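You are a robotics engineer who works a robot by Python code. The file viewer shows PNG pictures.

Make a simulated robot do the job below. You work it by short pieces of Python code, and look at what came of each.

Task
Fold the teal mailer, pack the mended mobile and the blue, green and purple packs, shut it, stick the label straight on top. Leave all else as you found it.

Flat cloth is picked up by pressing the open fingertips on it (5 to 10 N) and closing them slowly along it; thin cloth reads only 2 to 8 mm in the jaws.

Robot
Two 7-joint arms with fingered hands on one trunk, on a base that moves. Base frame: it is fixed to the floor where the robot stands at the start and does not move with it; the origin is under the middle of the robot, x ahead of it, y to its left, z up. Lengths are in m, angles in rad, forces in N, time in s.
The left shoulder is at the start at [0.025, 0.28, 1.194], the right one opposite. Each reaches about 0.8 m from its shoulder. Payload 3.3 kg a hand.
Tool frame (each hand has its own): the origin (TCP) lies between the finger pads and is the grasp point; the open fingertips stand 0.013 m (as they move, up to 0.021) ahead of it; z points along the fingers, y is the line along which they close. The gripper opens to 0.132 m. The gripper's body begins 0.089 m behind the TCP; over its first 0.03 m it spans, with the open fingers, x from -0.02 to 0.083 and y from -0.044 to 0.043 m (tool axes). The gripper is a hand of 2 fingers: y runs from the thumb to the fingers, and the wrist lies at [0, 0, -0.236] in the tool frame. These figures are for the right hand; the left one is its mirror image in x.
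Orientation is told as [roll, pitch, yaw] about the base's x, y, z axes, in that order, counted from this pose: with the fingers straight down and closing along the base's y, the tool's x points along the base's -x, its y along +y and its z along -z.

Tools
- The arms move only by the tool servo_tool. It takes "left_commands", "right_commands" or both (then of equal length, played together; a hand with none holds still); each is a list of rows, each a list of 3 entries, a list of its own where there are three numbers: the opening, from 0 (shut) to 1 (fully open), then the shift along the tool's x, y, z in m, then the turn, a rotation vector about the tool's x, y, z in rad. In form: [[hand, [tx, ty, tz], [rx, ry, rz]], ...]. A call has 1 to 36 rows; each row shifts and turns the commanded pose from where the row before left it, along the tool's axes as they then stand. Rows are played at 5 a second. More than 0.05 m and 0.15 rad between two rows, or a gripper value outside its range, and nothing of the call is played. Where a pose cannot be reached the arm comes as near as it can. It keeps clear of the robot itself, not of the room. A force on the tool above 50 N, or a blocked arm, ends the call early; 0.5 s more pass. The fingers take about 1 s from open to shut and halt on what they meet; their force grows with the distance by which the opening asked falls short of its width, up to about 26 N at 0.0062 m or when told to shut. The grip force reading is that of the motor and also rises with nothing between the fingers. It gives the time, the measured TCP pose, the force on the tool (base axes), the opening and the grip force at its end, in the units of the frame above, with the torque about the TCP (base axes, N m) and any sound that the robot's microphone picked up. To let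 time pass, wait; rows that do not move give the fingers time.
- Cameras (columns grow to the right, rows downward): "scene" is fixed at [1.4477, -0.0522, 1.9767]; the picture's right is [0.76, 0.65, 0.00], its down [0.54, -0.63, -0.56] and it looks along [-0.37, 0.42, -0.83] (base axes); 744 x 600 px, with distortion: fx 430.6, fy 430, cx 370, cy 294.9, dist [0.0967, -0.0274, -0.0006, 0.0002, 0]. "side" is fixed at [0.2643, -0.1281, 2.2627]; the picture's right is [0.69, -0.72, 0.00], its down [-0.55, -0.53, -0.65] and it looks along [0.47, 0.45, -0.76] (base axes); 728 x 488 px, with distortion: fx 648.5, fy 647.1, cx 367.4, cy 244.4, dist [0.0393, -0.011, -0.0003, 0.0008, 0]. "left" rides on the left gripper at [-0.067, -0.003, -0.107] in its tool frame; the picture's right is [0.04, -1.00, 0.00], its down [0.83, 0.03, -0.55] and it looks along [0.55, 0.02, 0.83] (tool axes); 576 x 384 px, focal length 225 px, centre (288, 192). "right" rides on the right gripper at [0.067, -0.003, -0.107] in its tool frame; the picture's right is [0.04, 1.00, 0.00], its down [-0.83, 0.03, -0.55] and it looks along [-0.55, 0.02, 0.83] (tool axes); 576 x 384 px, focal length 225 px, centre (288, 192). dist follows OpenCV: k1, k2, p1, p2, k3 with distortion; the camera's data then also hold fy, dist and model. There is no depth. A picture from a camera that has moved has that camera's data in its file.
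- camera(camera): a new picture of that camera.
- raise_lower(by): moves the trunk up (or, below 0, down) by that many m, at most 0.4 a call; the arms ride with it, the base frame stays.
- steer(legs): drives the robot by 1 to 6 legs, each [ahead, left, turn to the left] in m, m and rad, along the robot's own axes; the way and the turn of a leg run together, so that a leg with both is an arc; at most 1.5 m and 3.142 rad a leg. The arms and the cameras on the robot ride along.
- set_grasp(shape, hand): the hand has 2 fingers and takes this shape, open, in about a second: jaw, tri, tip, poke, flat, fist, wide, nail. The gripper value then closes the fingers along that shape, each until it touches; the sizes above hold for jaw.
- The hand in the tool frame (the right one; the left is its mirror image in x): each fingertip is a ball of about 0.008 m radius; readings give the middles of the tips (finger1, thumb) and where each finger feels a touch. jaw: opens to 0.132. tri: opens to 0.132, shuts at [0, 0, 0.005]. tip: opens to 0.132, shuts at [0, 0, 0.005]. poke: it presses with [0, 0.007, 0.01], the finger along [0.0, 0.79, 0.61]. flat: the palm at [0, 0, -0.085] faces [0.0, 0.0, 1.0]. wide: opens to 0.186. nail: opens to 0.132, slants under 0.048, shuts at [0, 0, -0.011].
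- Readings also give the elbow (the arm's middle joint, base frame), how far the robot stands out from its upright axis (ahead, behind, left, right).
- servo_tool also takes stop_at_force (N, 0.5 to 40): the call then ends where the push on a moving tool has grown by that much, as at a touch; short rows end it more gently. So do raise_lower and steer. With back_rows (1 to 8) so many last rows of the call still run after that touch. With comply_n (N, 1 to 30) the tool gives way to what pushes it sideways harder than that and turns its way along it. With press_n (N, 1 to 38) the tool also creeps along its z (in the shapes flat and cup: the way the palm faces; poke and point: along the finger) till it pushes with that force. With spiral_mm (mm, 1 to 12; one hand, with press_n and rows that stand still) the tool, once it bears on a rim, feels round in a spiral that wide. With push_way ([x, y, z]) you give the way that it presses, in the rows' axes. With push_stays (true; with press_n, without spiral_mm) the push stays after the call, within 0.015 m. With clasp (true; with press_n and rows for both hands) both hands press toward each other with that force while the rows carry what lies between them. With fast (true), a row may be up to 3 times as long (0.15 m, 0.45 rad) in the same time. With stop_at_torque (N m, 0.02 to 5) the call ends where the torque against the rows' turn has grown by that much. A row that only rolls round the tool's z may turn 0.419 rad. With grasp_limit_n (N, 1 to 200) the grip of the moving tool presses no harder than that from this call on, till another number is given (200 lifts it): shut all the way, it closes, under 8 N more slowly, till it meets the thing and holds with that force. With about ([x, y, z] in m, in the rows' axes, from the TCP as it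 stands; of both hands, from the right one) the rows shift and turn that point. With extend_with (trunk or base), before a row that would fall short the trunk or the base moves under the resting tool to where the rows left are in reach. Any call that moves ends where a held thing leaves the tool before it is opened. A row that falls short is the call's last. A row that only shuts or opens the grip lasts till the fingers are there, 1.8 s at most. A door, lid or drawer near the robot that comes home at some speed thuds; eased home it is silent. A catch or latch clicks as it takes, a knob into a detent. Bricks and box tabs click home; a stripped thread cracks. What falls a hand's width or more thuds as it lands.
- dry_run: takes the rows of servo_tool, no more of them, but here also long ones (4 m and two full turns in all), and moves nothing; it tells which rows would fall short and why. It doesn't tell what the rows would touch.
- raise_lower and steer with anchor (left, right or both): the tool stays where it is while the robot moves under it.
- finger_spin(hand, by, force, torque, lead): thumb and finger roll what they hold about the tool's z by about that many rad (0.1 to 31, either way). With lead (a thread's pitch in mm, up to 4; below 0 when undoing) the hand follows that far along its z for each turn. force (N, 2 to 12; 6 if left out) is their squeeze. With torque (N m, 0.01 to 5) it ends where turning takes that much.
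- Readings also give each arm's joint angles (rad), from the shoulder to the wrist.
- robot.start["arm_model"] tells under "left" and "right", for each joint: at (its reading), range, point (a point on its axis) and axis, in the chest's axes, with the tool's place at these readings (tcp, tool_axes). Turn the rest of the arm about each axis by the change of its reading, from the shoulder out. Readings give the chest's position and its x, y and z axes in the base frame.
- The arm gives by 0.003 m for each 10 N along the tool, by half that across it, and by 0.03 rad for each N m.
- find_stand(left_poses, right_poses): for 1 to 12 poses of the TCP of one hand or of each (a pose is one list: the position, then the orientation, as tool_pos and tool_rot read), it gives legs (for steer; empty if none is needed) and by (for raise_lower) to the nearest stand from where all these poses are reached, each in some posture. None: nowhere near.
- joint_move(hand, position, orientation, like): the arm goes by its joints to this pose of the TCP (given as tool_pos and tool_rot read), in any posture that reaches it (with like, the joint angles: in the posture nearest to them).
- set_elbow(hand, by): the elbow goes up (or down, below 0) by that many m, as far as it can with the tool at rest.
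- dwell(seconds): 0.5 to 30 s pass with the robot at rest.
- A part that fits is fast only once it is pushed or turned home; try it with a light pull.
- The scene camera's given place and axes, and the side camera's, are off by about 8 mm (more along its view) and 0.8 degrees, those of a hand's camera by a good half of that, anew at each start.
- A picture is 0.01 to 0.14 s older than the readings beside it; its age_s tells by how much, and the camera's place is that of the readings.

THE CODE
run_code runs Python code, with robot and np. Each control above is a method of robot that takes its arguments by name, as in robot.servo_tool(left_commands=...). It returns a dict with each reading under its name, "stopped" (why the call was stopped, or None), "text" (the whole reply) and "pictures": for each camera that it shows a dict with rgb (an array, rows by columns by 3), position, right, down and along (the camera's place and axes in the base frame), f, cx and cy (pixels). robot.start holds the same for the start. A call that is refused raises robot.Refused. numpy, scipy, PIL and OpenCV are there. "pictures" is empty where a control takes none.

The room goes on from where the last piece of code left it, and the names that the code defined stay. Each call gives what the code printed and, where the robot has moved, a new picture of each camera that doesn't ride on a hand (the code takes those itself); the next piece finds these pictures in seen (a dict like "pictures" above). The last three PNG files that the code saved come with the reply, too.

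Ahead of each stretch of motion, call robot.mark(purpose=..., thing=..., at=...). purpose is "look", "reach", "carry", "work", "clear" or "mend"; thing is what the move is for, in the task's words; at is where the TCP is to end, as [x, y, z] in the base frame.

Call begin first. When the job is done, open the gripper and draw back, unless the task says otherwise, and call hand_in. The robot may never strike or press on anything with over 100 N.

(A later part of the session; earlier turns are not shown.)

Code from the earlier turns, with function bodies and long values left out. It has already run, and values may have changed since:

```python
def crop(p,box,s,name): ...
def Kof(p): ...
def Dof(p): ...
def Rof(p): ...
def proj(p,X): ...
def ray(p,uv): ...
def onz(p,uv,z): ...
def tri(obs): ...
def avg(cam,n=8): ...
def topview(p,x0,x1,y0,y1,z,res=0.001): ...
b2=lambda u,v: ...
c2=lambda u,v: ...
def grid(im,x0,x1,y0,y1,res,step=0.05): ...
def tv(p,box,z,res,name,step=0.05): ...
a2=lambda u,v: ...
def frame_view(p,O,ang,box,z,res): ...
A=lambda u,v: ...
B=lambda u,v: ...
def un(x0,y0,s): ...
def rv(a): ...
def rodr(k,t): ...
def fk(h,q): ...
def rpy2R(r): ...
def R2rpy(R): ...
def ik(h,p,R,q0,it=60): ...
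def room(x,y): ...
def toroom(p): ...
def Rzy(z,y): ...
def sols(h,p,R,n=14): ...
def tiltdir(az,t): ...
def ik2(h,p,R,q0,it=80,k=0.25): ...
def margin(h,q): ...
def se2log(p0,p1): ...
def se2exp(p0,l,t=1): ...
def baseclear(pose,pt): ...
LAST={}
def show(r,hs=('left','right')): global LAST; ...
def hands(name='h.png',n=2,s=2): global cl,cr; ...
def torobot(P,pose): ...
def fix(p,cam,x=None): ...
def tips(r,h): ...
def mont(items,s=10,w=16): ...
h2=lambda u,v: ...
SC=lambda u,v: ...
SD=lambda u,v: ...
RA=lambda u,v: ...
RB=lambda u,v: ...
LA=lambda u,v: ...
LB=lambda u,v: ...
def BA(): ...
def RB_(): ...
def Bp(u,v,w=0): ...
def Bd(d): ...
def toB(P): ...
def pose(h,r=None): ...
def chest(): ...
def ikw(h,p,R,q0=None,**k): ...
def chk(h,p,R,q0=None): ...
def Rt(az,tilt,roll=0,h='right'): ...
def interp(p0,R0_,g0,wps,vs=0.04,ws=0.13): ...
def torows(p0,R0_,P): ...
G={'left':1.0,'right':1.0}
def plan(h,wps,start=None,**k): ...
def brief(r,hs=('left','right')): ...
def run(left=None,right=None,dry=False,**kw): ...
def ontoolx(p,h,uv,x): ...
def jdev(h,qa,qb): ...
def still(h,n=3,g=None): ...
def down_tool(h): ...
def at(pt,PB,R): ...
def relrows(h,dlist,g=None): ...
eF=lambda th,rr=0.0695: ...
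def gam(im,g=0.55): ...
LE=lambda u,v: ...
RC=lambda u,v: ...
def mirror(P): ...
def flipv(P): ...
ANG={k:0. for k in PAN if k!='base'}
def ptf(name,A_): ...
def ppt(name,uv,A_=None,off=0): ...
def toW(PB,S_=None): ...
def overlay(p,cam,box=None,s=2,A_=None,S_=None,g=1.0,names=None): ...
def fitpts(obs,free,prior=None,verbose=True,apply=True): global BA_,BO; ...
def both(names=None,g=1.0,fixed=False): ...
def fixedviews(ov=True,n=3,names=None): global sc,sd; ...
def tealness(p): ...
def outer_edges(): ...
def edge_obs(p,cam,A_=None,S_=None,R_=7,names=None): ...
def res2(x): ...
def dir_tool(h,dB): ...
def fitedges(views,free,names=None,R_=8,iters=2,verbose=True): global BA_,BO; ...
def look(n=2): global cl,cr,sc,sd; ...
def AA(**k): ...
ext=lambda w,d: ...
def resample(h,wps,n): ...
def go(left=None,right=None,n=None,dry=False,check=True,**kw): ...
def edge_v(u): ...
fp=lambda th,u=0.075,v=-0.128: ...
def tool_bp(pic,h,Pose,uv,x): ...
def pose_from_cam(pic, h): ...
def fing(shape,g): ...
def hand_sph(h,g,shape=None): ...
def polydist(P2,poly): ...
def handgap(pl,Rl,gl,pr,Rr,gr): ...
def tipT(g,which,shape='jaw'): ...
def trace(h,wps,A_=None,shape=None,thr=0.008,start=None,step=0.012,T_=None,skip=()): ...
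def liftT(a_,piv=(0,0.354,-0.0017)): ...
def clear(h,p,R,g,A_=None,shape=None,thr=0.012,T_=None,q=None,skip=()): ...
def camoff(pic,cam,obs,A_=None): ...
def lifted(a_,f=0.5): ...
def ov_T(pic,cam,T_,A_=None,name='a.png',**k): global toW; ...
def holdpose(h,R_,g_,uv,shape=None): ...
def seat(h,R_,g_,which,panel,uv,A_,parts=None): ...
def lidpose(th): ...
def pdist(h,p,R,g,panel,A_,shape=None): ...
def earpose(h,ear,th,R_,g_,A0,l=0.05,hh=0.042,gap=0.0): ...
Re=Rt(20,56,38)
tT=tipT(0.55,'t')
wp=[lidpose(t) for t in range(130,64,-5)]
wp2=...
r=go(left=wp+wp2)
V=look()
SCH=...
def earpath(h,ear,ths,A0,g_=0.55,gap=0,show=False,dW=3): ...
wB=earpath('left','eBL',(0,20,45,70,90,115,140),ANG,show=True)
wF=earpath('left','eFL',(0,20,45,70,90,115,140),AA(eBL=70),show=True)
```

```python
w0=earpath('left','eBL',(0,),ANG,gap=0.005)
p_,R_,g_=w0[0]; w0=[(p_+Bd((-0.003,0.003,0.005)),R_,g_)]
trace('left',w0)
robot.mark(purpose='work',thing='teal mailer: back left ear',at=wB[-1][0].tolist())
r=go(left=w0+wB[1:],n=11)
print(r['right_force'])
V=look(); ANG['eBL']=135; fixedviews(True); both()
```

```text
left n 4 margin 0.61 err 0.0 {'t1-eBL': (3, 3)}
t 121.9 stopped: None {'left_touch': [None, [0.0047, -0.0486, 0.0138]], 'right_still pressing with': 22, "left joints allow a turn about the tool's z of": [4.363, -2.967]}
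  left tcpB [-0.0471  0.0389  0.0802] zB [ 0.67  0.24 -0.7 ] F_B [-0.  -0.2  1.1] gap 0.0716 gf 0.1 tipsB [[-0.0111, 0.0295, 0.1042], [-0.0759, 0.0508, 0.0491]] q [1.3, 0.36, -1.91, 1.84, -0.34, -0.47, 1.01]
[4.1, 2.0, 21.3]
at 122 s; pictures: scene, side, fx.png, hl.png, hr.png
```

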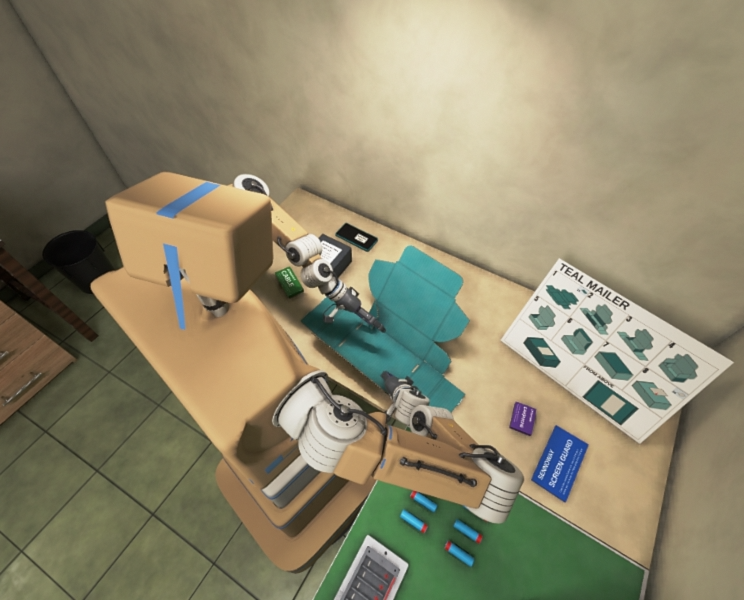

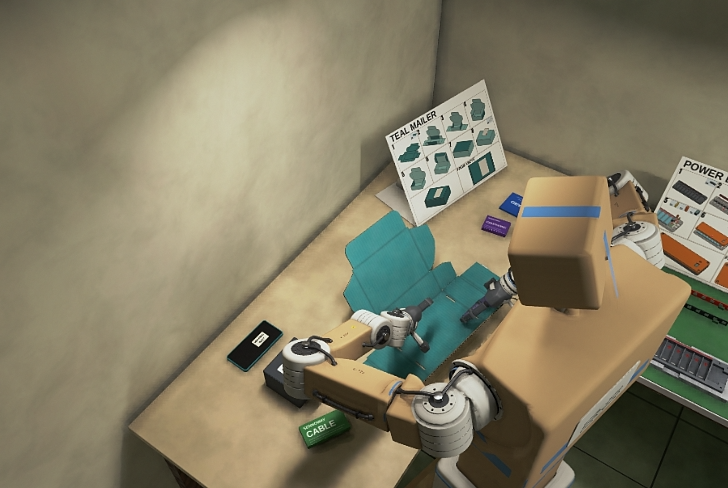

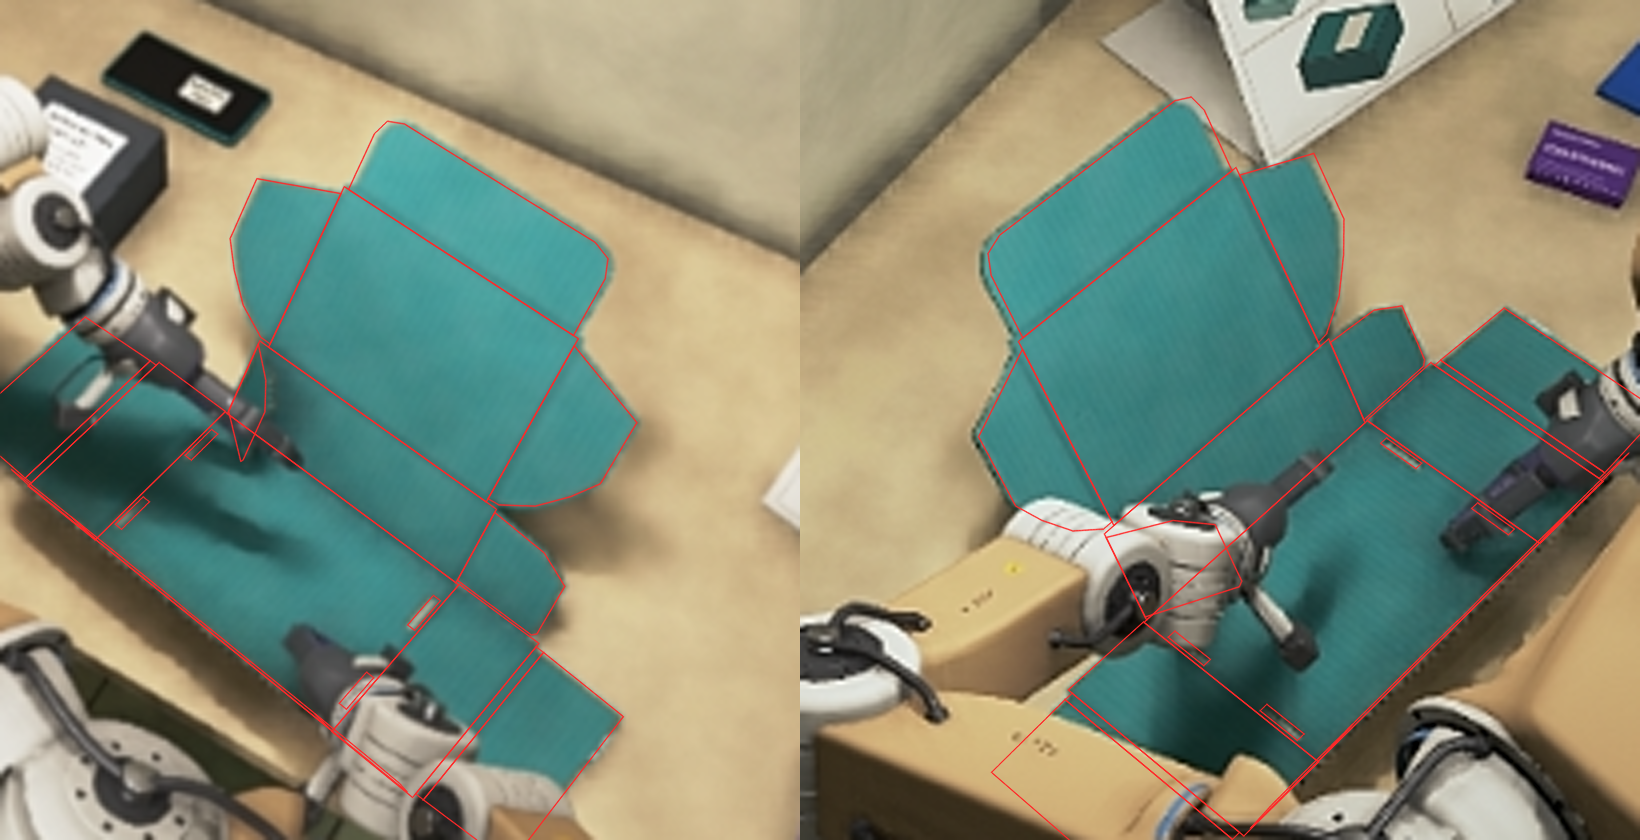

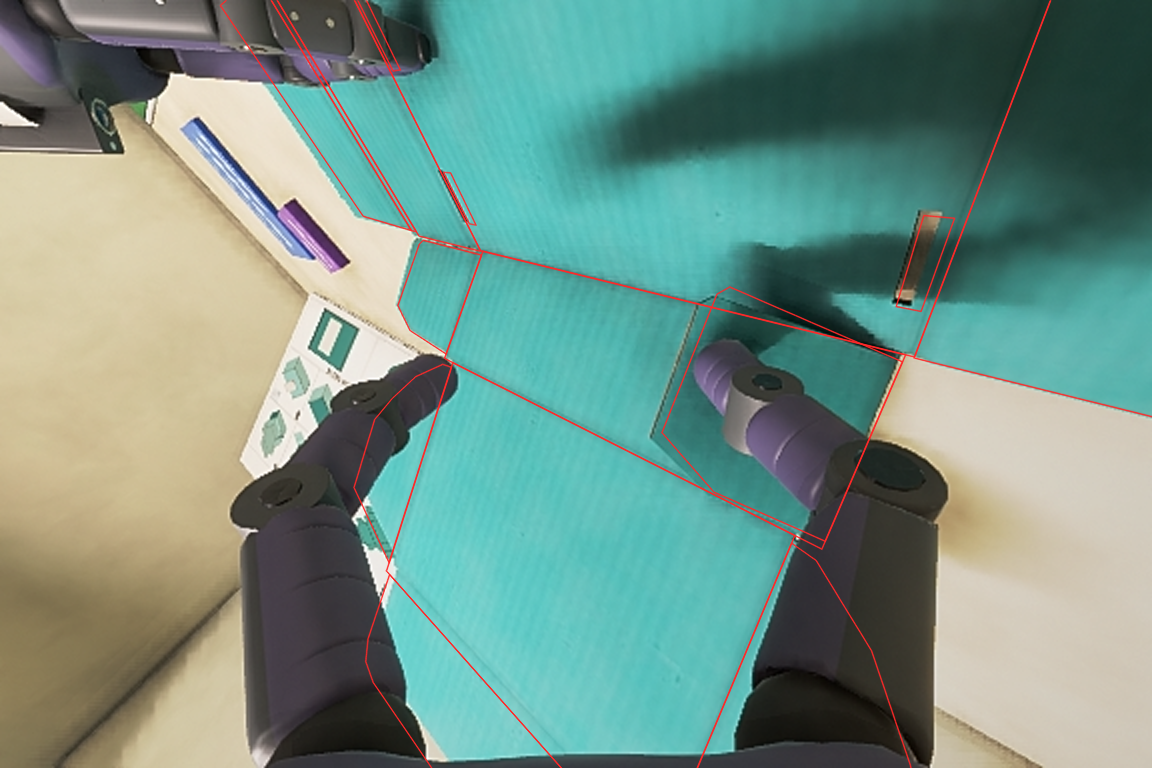

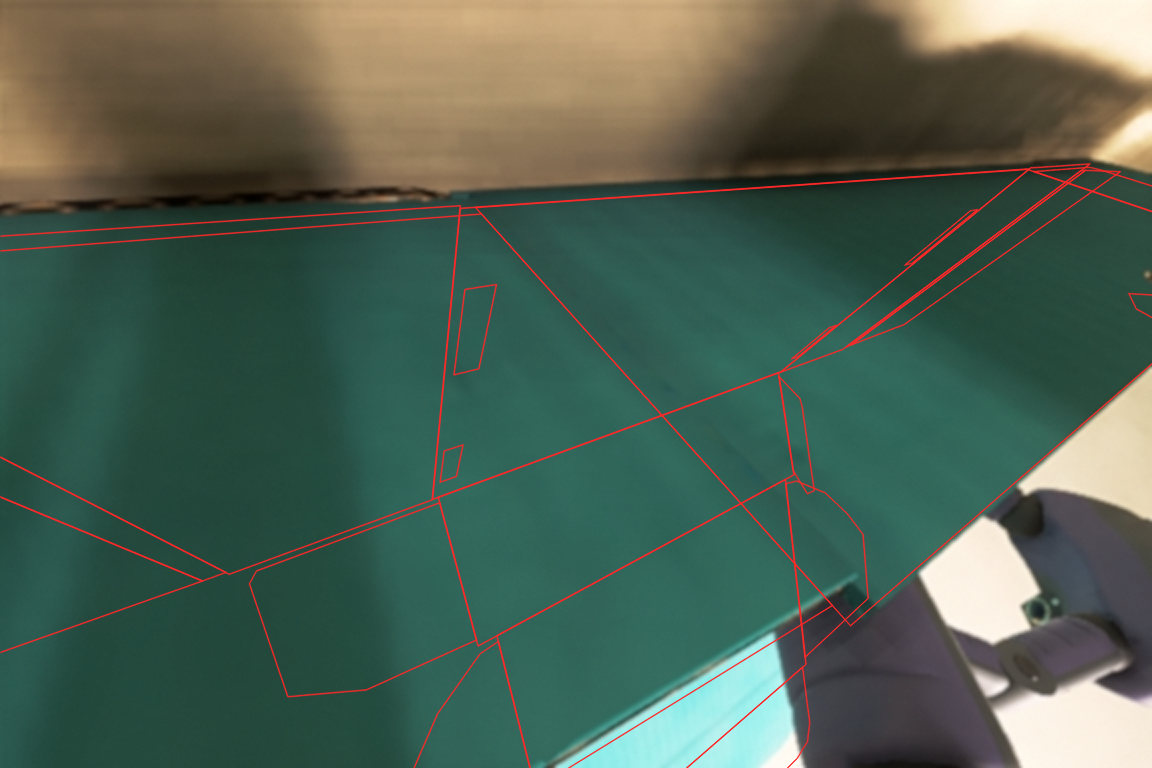

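```python
Ra=Rt(19,48,25); Rb=wF[0][1]
mid=[(at(tT,(-0.112,0.040,0.050),Ra),Ra,0.55),(at(tT,(-0.155,0.010,0.050),Ra),Ra,0.55),(at(tT,(-0.192,-0.045,0.048),Rb),Rb,0.55),(at(tT,(-0.201,-0.085,0.042),Rb),Rb,0.55),(at(tT,(-0.190,-0.104,0.037),Rb),Rb,0.55),(at(tT,(-0.166,-0.101,0.034),Rb),Rb,0.55)]
trace('left',mid[1:],AA(eBL=68),start=mid[0])
if go(left=mid+wF[1:],dry=True):
    robot.mark(purpose='work',thing='teal mailer: front left ear',at=wF[-1][0].tolist())
    r=go(left=mid+wF[1:],n=18)
    print(r['right_force'])
    V=look(); ANG.update(eBL=68,eFL=138); fixedviews(True); both()
```

```text
left n 20 margin 0.15 err 0.0 {'ttip-eBL': (-3, 2), 't0-eBL': (-3, 1), 't1-eBL': (-3, 0), 'ttip-eFL': (6, 18), 't0-eFL': (6, 19), 't1-eFL': (6, 19)}
DRY 11 every row is in reach
left fingertips at the last pose, as now bent (base frame): [[1.07, 0.343, 0.919], [1.008, 0.364, 0.86]]
t 126.0 stopped: None {'left_touch': [None, [-0.0044, -0.0406, 0.0089]], 'right_still pressing with': 22, "left joints allow a turn about the tool's z of": [4.189, -2.269]}
  left tcpB [-0.0527 -0.0509  0.0723] zB [ 0.71  0.11 -0.7 ] F_B [-1.   0.2 -0.2] gap 0.0724 gf 0.1 tipsB [[-0.0184, -0.0612, 0.0983], [-0.0807, -0.0389, 0.0384]] q [1.23, 0.41, -1.96, 2.02, -0.3, -0.52, 0.98]
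[4.8, 2.1, 21.2]
at 126 s; pictures: scene, side, fx.png, hl.png, hr.png
```

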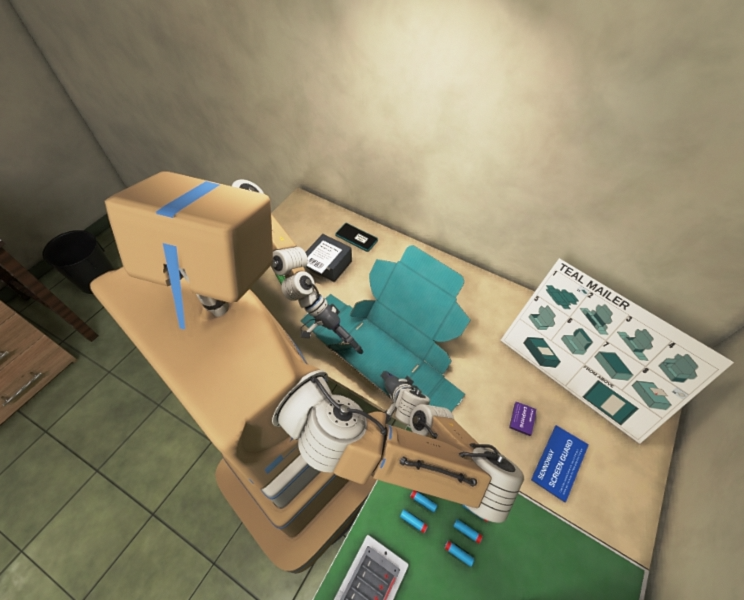

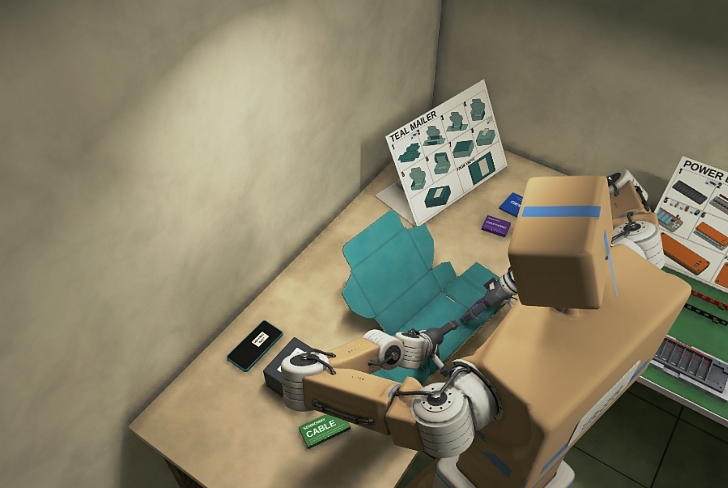

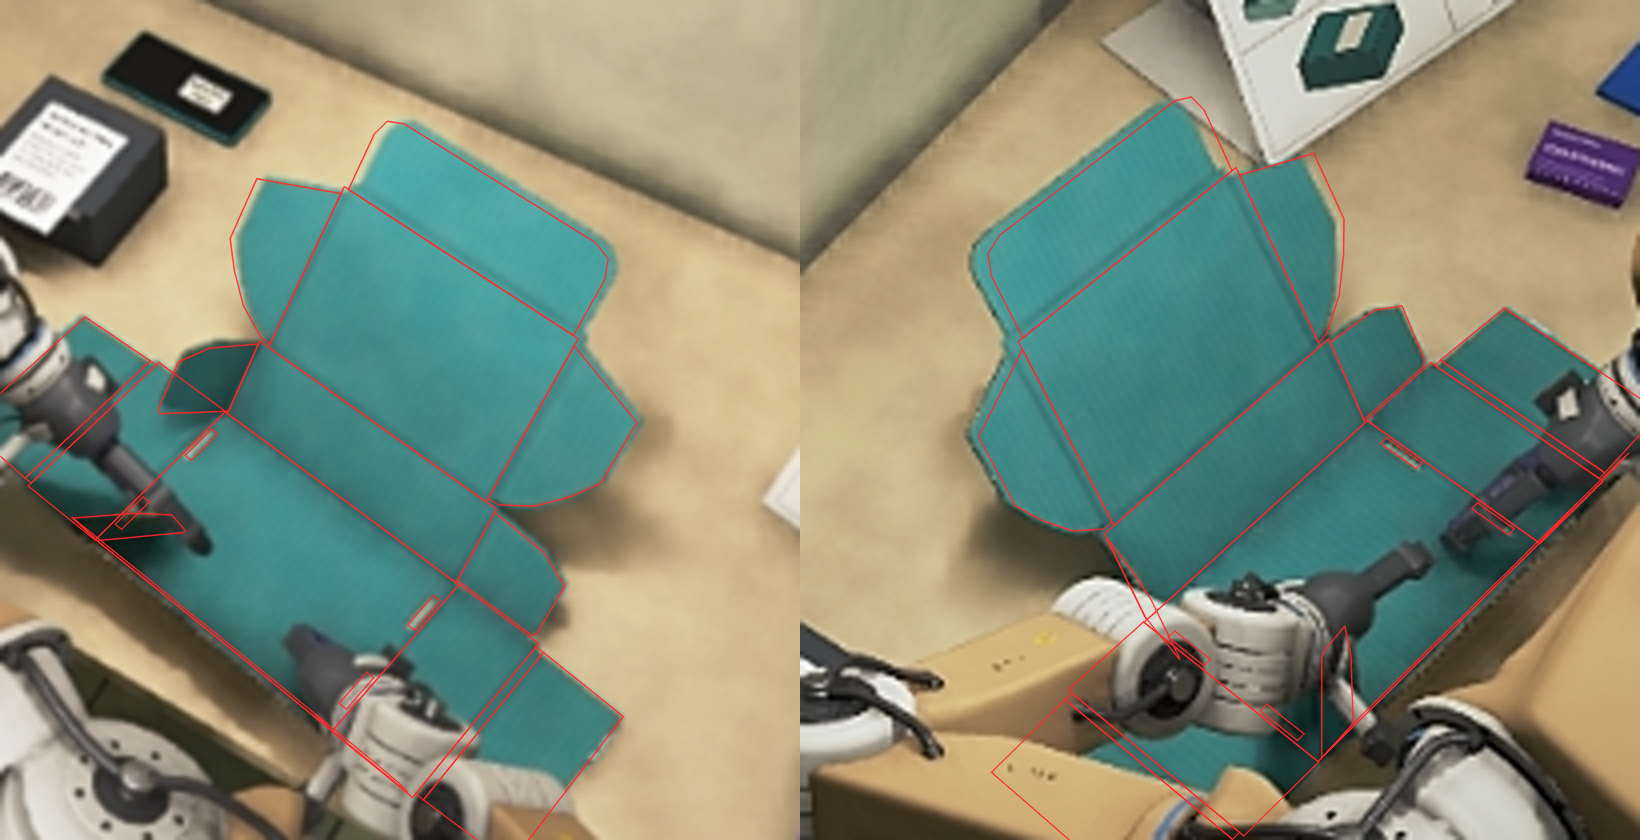

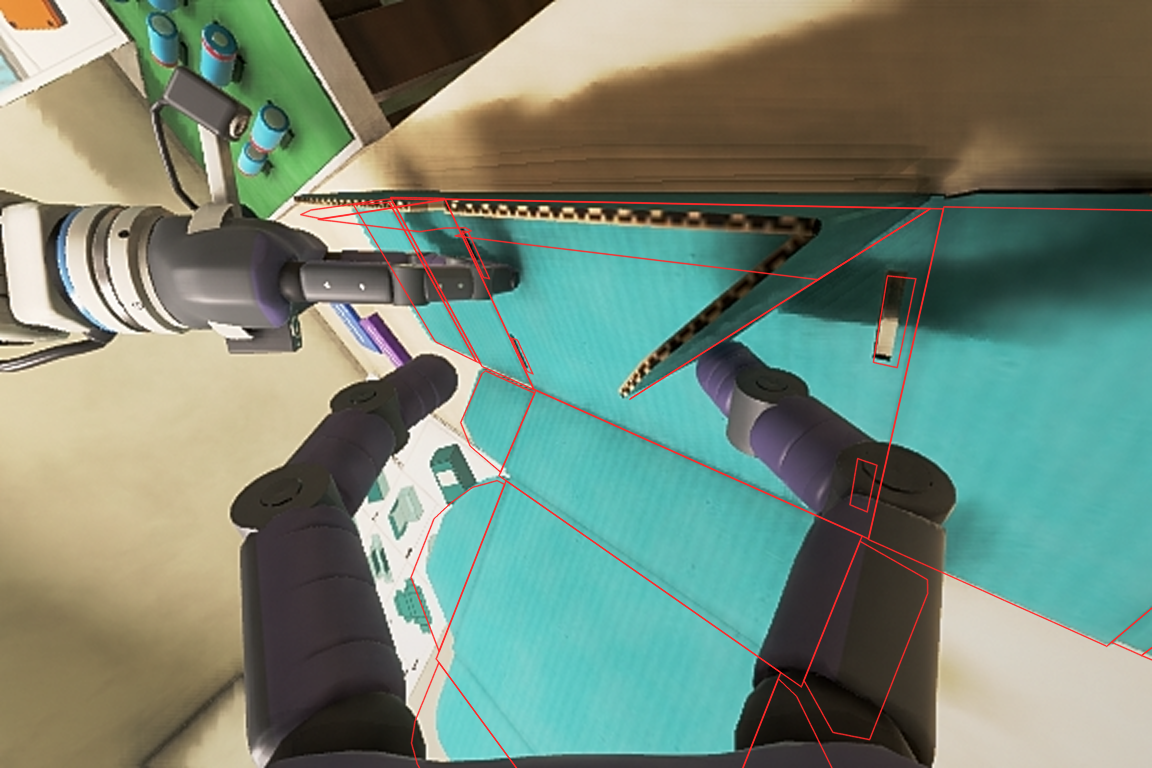

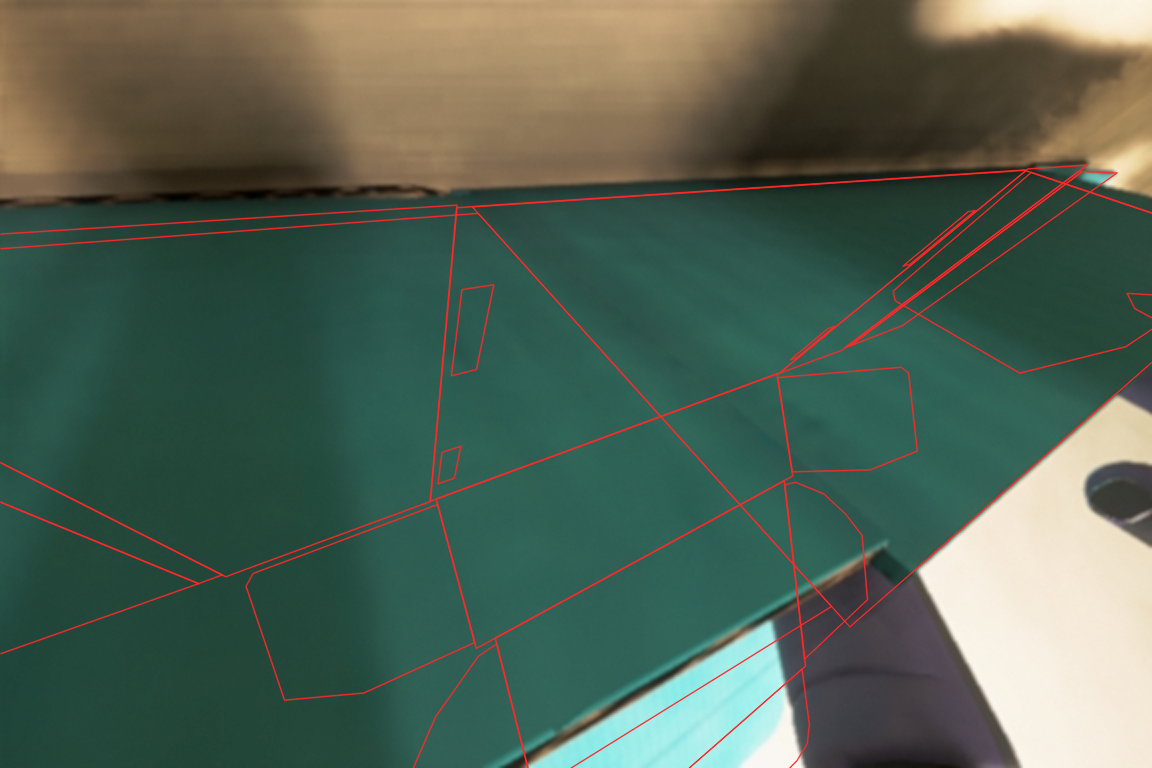

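```python
fitedges(V[:2],['B','lid','eBL'],names=['B','lid','tuck','wR','wL','eBR','eBL'],iters=2)
A_=AA(eFL=66,F=72)
for Rh_ in [(10,35,20),(10,33,10),(15,30,20),(0,35,0)]:
    R_=Rt(*Rh_); p,nm=holdpose('left',R_,0,(-0.03,0.0)); q,e=ikw('left',p,R_,np.array(LAST['left_joint angles']))
    print(Rh_,nm,toB(p).round(3),'m %.2f e %.1f'%(margin('left',q),e*1000),q.round(2),clear('left',p,R_,0,A_,thr=0.025,q=q,skip=('base',)),handgap(p,R_,0,*pose('right'),0))
```

```text
n [111, 100] rms 0.45 [1.0868 0.4044 0.821 ] 0.08 {'B': np.float64(52.4), 'lid': np.float64(-2.1), 'eBL': np.float64(65.3)}
(10, 35, 20) ttip [-0.026 -0.002  0.018] m 0.60 e 0.0 [ 1.11  0.2  -1.74  1.59 -0.64 -0.4   0.98] {'cam-F': 13, 'palm-eFL': 24, 'cam-eFL': 17, 'ftip-table': 11, 'f0-table': 18, 'ttip-table': 2, 't0-table': 4, 't1-table': 8, 't2-table': 20} ('f1', 'f1', 73)
(10, 33, 10) ttip [-0.026 -0.001  0.018] m 0.57 e 0.0 [ 1.13  0.17 -1.73  1.57 -0.69 -0.4   1.19] {'cam-F': 22, 'ftip-table': 11, 'f0-table': 18, 'ttip-table': 2, 't0-table': 4, 't1-table': 8, 't2-table': 21} ('f1', 'f1', 74)
(15, 30, 20) ttip [-0.025 -0.002  0.017] m 0.52 e 0.0 [ 1.15  0.12 -1.74  1.57 -0.76 -0.46  1.17] {'cam-F': 17, 'ftip-table': 10, 'f0-table': 17, 'ttip-table': 2, 't0-table': 5, 't1-table': 10, 't2-table': 24} ('f1', 'f1', 71)
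(0, 35, 0) ttip [-0.026  0.     0.018] m 0.59 e 0.0 [ 1.15  0.19 -1.74  1.5  -0.67 -0.21  1.17] {'ftip-table': 11, 'f0-table': 18, 'ttip-table': 2, 't0-table': 4, 't1-table': 7, 't2-table': 19} ('ftip', 'ftip', 76)
at 126 s; pictures: none, as the robot has not moved
```

```python
RhL=Rt(5,34,8); pH,_=holdpose('left',RhL,0,(-0.03,0.0)); Rm=Rt(6,40,14)
wp=[(at(tipT(0.45,'t'),(-0.080,-0.005,0.042),Rm),Rm,0.45),(at(tipT(0.15,'t'),(-0.05,0.003,0.035),RhL),RhL,0.15),(pH+[0,0,0.006],RhL,0)]
trace('left',wp,AA(eFL=133,F=67)); trace('left',wp[1:],AA(eFL=66,F=68),start=wp[0])
robot.mark(purpose='reach',thing='teal mailer: hold the base',at=pH.tolist())
r=go(left=wp,n=6)
r=run(left=relrows('left',[(0,0,-0.003),(0,0,-0.005),(0,0,-0.005),(0,0,-0.005),(0,0,-0.005)]),press_n=18,push_stays=True,push_way=down_tool('left'))
V=look(); ANG.update(eFL=66,F=68)
fitedges(V[:2],['B','lid','eBL'],names=['B','lid','tuck','wR','wL','eBR','eBL'],iters=3)
fixedviews(True); both()
```

```text
left n 10 margin 0.54 err 0.0 {'ttip-eFL': (4, 0), 'ttip-base': (6, 9), 'ttip-table': (8, 9)}
left n 6 margin 0.57 err 0.0 {'ttip-base': (6, 5), 'ttip-table': (8, 5)}
t 127.8 stopped: None {'left_touch': [None, [-0.0056, -0.0162, 0.0146]], 'right_still pressing with': 22, "left joints allow a turn about the tool's z of": [4.712, -2.618]}
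  left tcpB [-0.025  -0.0021  0.0224] zB [ 0.55  0.04 -0.83] F_B [-0.5  0.9  1.7] gap 0.0153 gf 0.0 tipsB [[-0.0097, -0.0031, 0.026], [-0.0355, -0.0011, 0.011]] q [1.28, 0.14, -1.92, 1.58, -0.56, -0.26, 1.28]
t 129.5 stopped: None {'left_mean force': [-4.66, 0.44, 13.24], 'left_still pressing with': 18, 'right_mean force': [4.89, 2.78, 21.37], 'right_still pressing with': 22, "left joints allow a turn about the tool's z of": [4.538, -2.793]}
  left tcpB [-0.0264  0.0003  0.0099] zB [ 0.56  0.04 -0.82] F_B [-5.8 -0.6 14.9] gap 0.0 gf 5.0 tipsB [[-0.0131, 0.0, 0.0108], [-0.0252, -0.0003, 0.0111]] q [1.24, 0.14, -1.94, 1.54, -0.52, -0.25, 1.23]
n [110, 101] rms 0.49 [1.0868 0.4044 0.821 ] 0.08 {'B': np.float64(52.3), 'lid': np.float64(-1.9), 'eBL': np.float64(65.8)}
at 129 s; pictures: scene, side, fx.png, hl.png, hr.png
```

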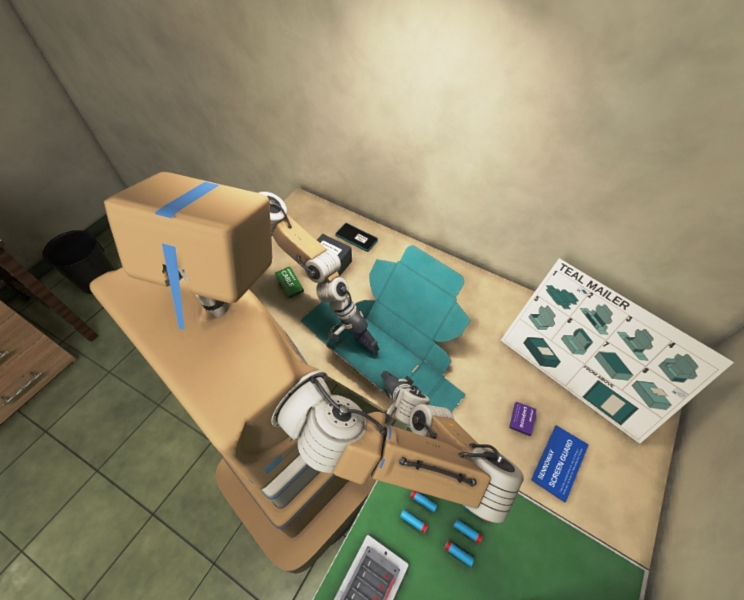

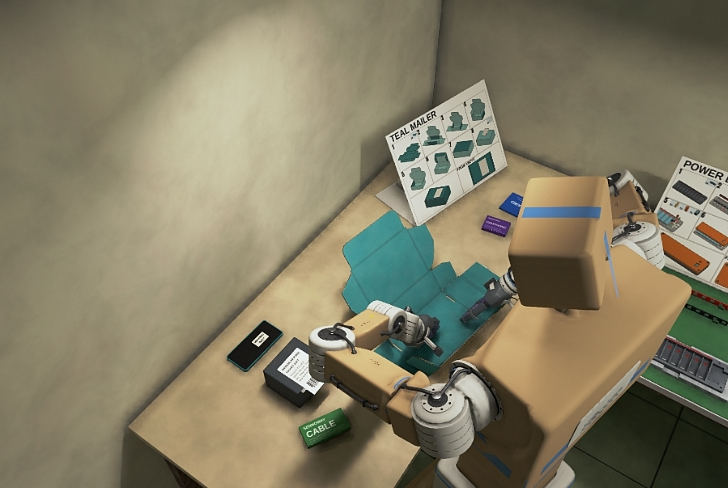

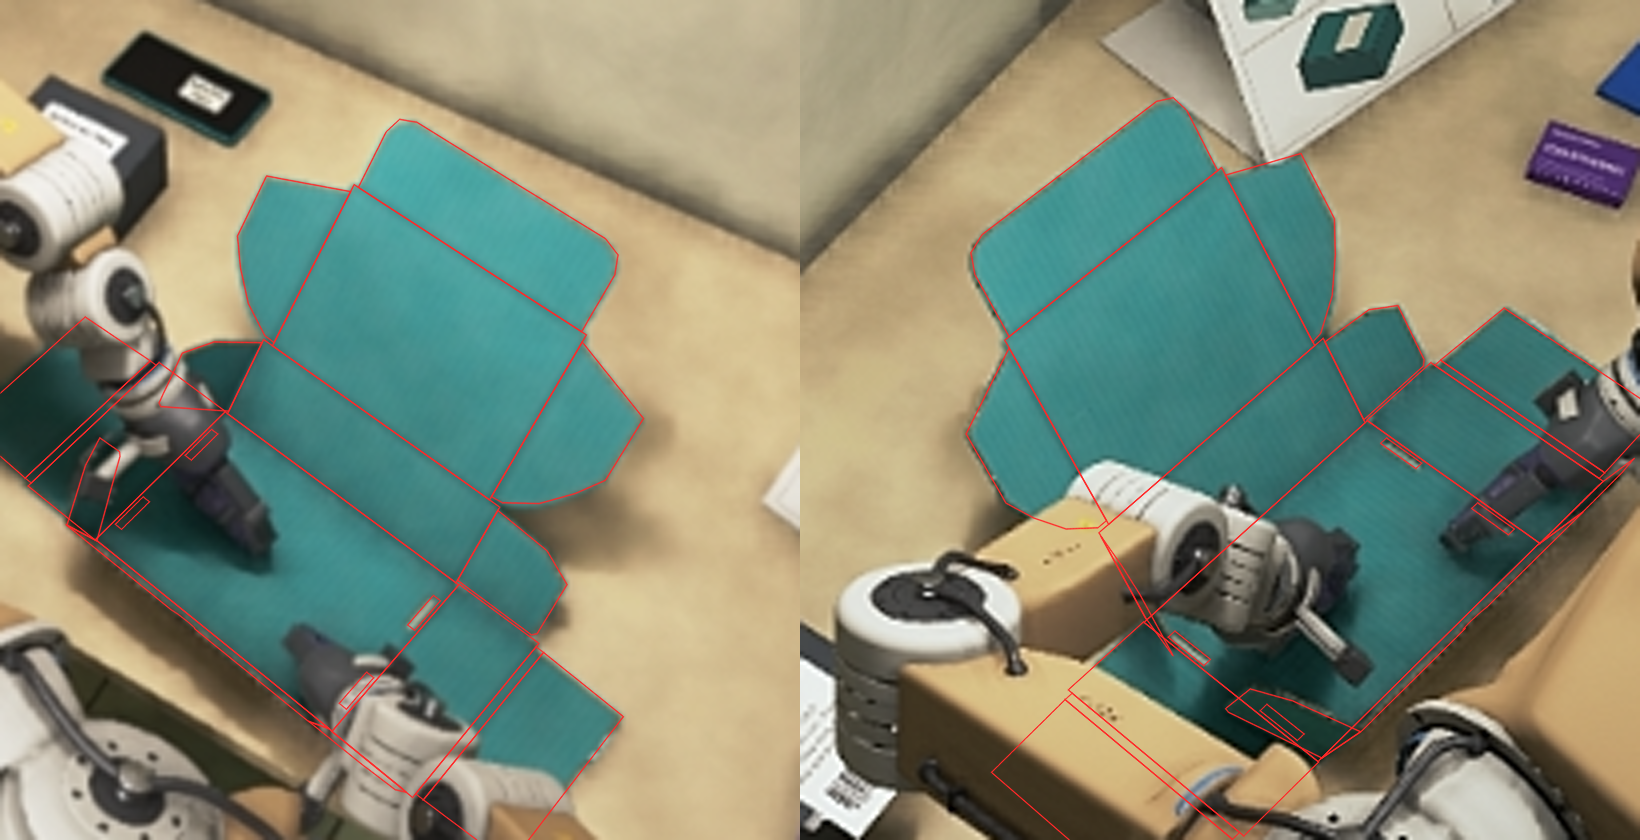

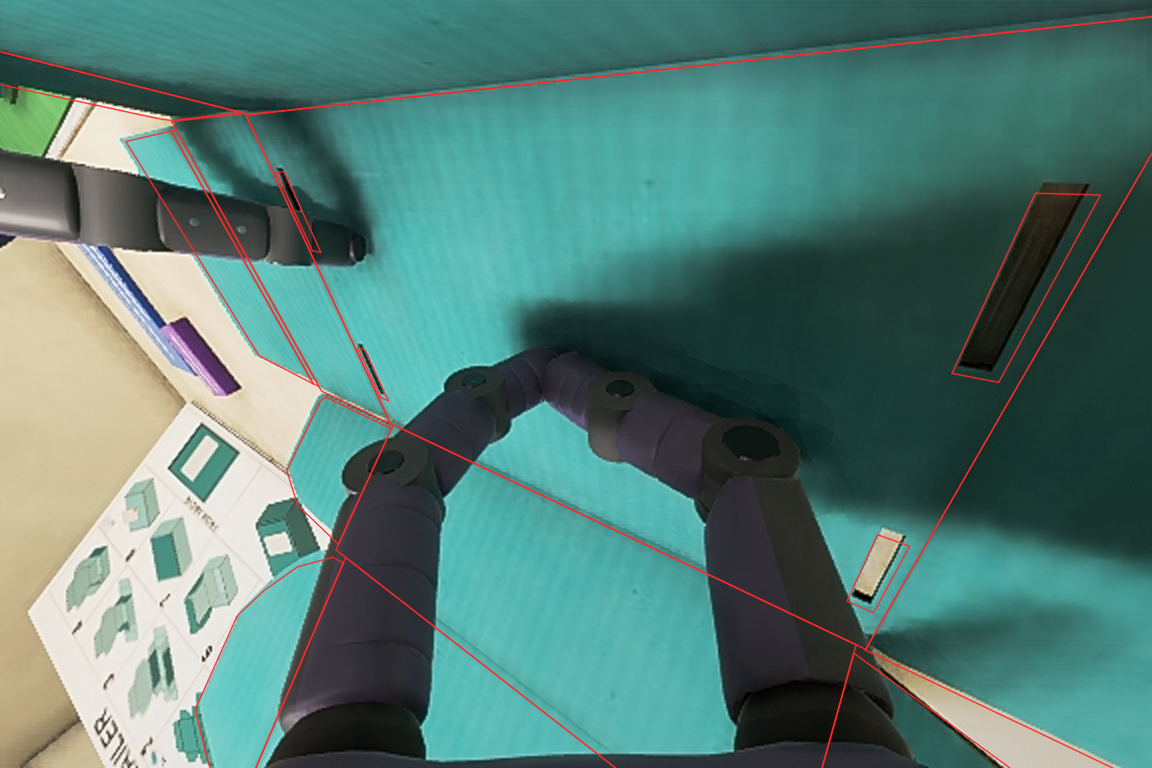

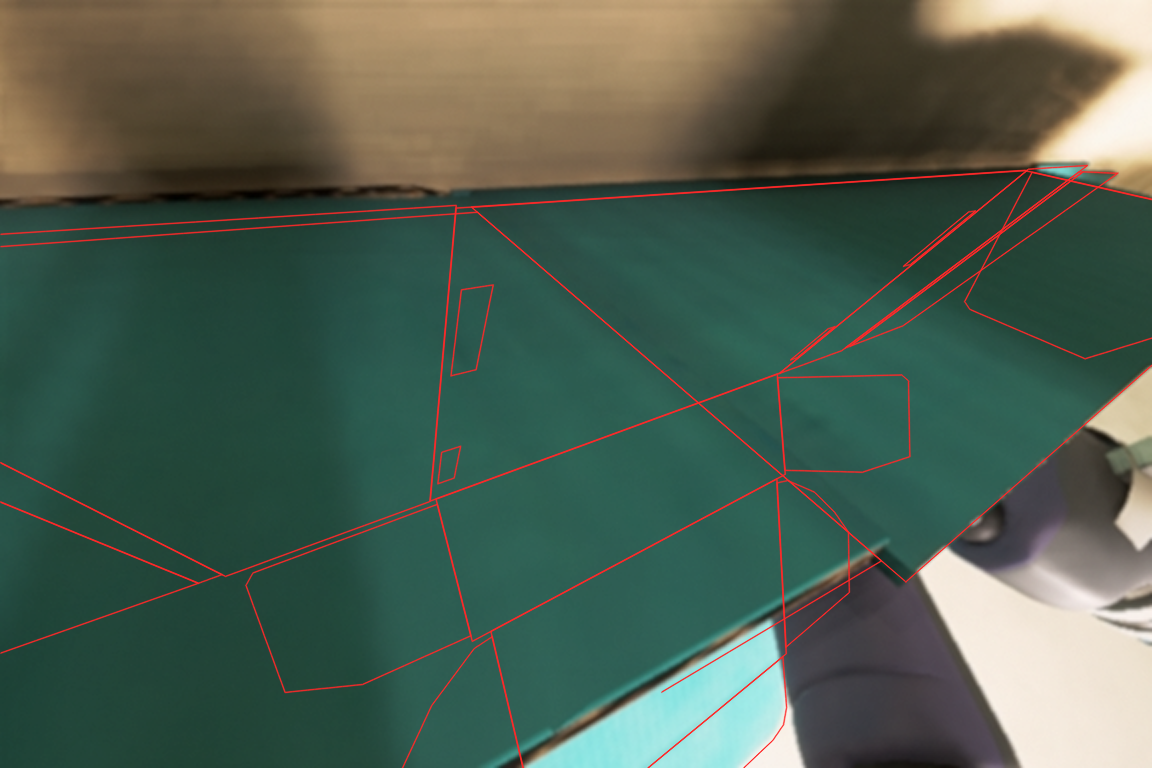

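```python
ANG.update(F=67,eFL=70)
wB=earpath('right','eBR',(0,20,45,70,90,115,140),ANG,show=True,dW=6)
wF=earpath('right','eFR',(0,20,45,70,90,115,140),AA(eBR=66),show=True,dW=4)
Re=wB[0][1]; Ra=Rt(152,47,-42)
w0=earpath('right','eBR',(0,),ANG,gap=0.005,dW=0); print(toB(w0[0][0]+Re@tT))
app=[(pose('right')[0]+Bd((0.008,0.003,0.03)),pose('right')[1],0.1),(at(tipT(0.4,'t'),(0.15,0.0,0.055),Ra),Ra,0.4),(at(tT,(0.198,0.065,0.05),Re),Re,0.55),(at(tT,(0.204,0.108,0.04),Re),Re,0.55),(at(tT,(0.192,0.130,0.03),Re),Re,0.55),(w0[0][0]+Bd((0.006,0.003,0.004)),Re,0.55)]
trace('right',app,thr=0.012)
```

```text
eBR 0 [0.159 0.113 0.018] m 0.84 e 0.0 {'t0-eBR': 7, 't1-eBR': 0} ('f2', 'ftip', 125)
eBR 20 [0.161 0.09  0.031] m 0.93 e 0.0 {'ttip-eBR': 4, 't0-eBR': 2, 't1-eBR': 0} ('f2', 'ftip', 116)
eBR 45 [0.153 0.069 0.042] m 0.88 e 0.0 {'ttip-eBR': 0, 't0-eBR': 1, 't1-eBR': 4} ('f2', 'ftip', 103)
eBR 70 [0.138 0.056 0.048] m 0.77 e 0.0 {'ttip-eBR': 0, 't0-eBR': 4} ('f2', 'ftip', 88)
eBR 90 [0.123 0.05  0.05 ] m 0.71 e 0.0 {'ttip-eBR': 0, 't0-eBR': 5} ('f2', 'ftip', 73)
eBR 115 [0.1   0.047 0.052] m 0.67 e 0.0 {'ttip-eBR': 0, 't0-eBR': 6} ('f2', 'ftip', 55)
eBR 140 [0.077 0.053 0.048] m 0.69 e 0.0 {'ttip-eBR': 0, 't0-eBR': 6} ('f2', 'ftip', 40)
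eFR 0 [ 0.159 -0.096  0.03 ] m 0.39 e 0.0 {'ttip-eFR': 0, 't0-eFR': 0, 't1-eFR': 0} ('f2', 'ftip', 139)
eFR 20 [ 0.16  -0.079  0.035] m 0.43 e 0.0 {'ttip-eFR': 0, 't0-eFR': 2, 't1-eFR': 5} ('f2', 'ftip', 131)
eFR 45 [ 0.153 -0.06   0.04 ] m 0.47 e 0.0 {'ttip-eFR': 0, 't0-eFR': 4} ('f2', 'ftip', 117)
eFR 70 [ 0.138 -0.046  0.043] m 0.49 e 0.0 {'ttip-eFR': 0, 't0-eFR': 5} ('f2', 'ftip', 99)
eFR 90 [ 0.123 -0.039  0.044] m 0.50 e 0.0 {'ttip-eFR': 0, 't0-eFR': 5} ('f2', 'ftip', 84)
eFR 115 [ 0.1   -0.036  0.045] m 0.49 e 0.0 {'ttip-eFR': 0, 't0-eFR': 5} ('f2', 'ftip', 67)
eFR 140 [ 0.077 -0.043  0.042] m 0.46 e 0.0 {'ttip-eFR': 0, 't0-eFR': 4} ('f2', 'ftip', 58)
[0.159  0.1198 0.0101]
right n 25 margin 0.36 err 0.0 {'ttip-base': (5, 0), 't0-base': (7, 0), 't1-base': (11, 0), 'cam-eFR': (10, 0), 't1-oR': (12, 0), 'ttip-table': (6, 0), 't0-table': (9, 0), 'ttip-eBR': (11, 19), 't0-eBR': (12, 23), 't1-eBR': (7, 24)}
at 129 s; pictures: none, as the robot has not moved
```

```python
app[-1]=(at(tT,(0.167,0.125,0.021),Re),Re,0.55)
trace('right',app[-1:],thr=0.012,start=app[-2])
robot.mark(purpose='work',thing='teal mailer: back right ear',at=wB[-1][0].tolist())
r=go(right=app+wB[1:],n=19)
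print(r['left_force'])
V=look(); ANG.update(eBR=137); fixedviews(True); both()
```

```text
right n 3 margin 0.67 err 0.0 {'t0-eBR': (10, 2), 't1-eBR': (6, 2)}
t 134.4 stopped: None {'left_still pressing with': 18, 'left_touch': [None, [-0.0028, 0.0039, 0.007]], 'right_touch': [None, [-0.0051, -0.0486, 0.0138]], "right joints allow a turn about the tool's z of": [2.443, -3.84]}
  right tcpB [0.0459 0.0385 0.0702] zB [-0.67  0.23 -0.71] F_B [ 0.5 -0.5  0.9] gap 0.072 gf 0.0 tipsB [[0.0095, 0.0296, 0.0937], [0.0753, 0.0501, 0.0391]] q [1.27, 0.85, -1.85, 1.84, -0.4, 0.01, 0.59]
[-6.2, -0.3, 16.8]
at 134 s; pictures: scene, side, fx.png, hl.png, hr.png
```

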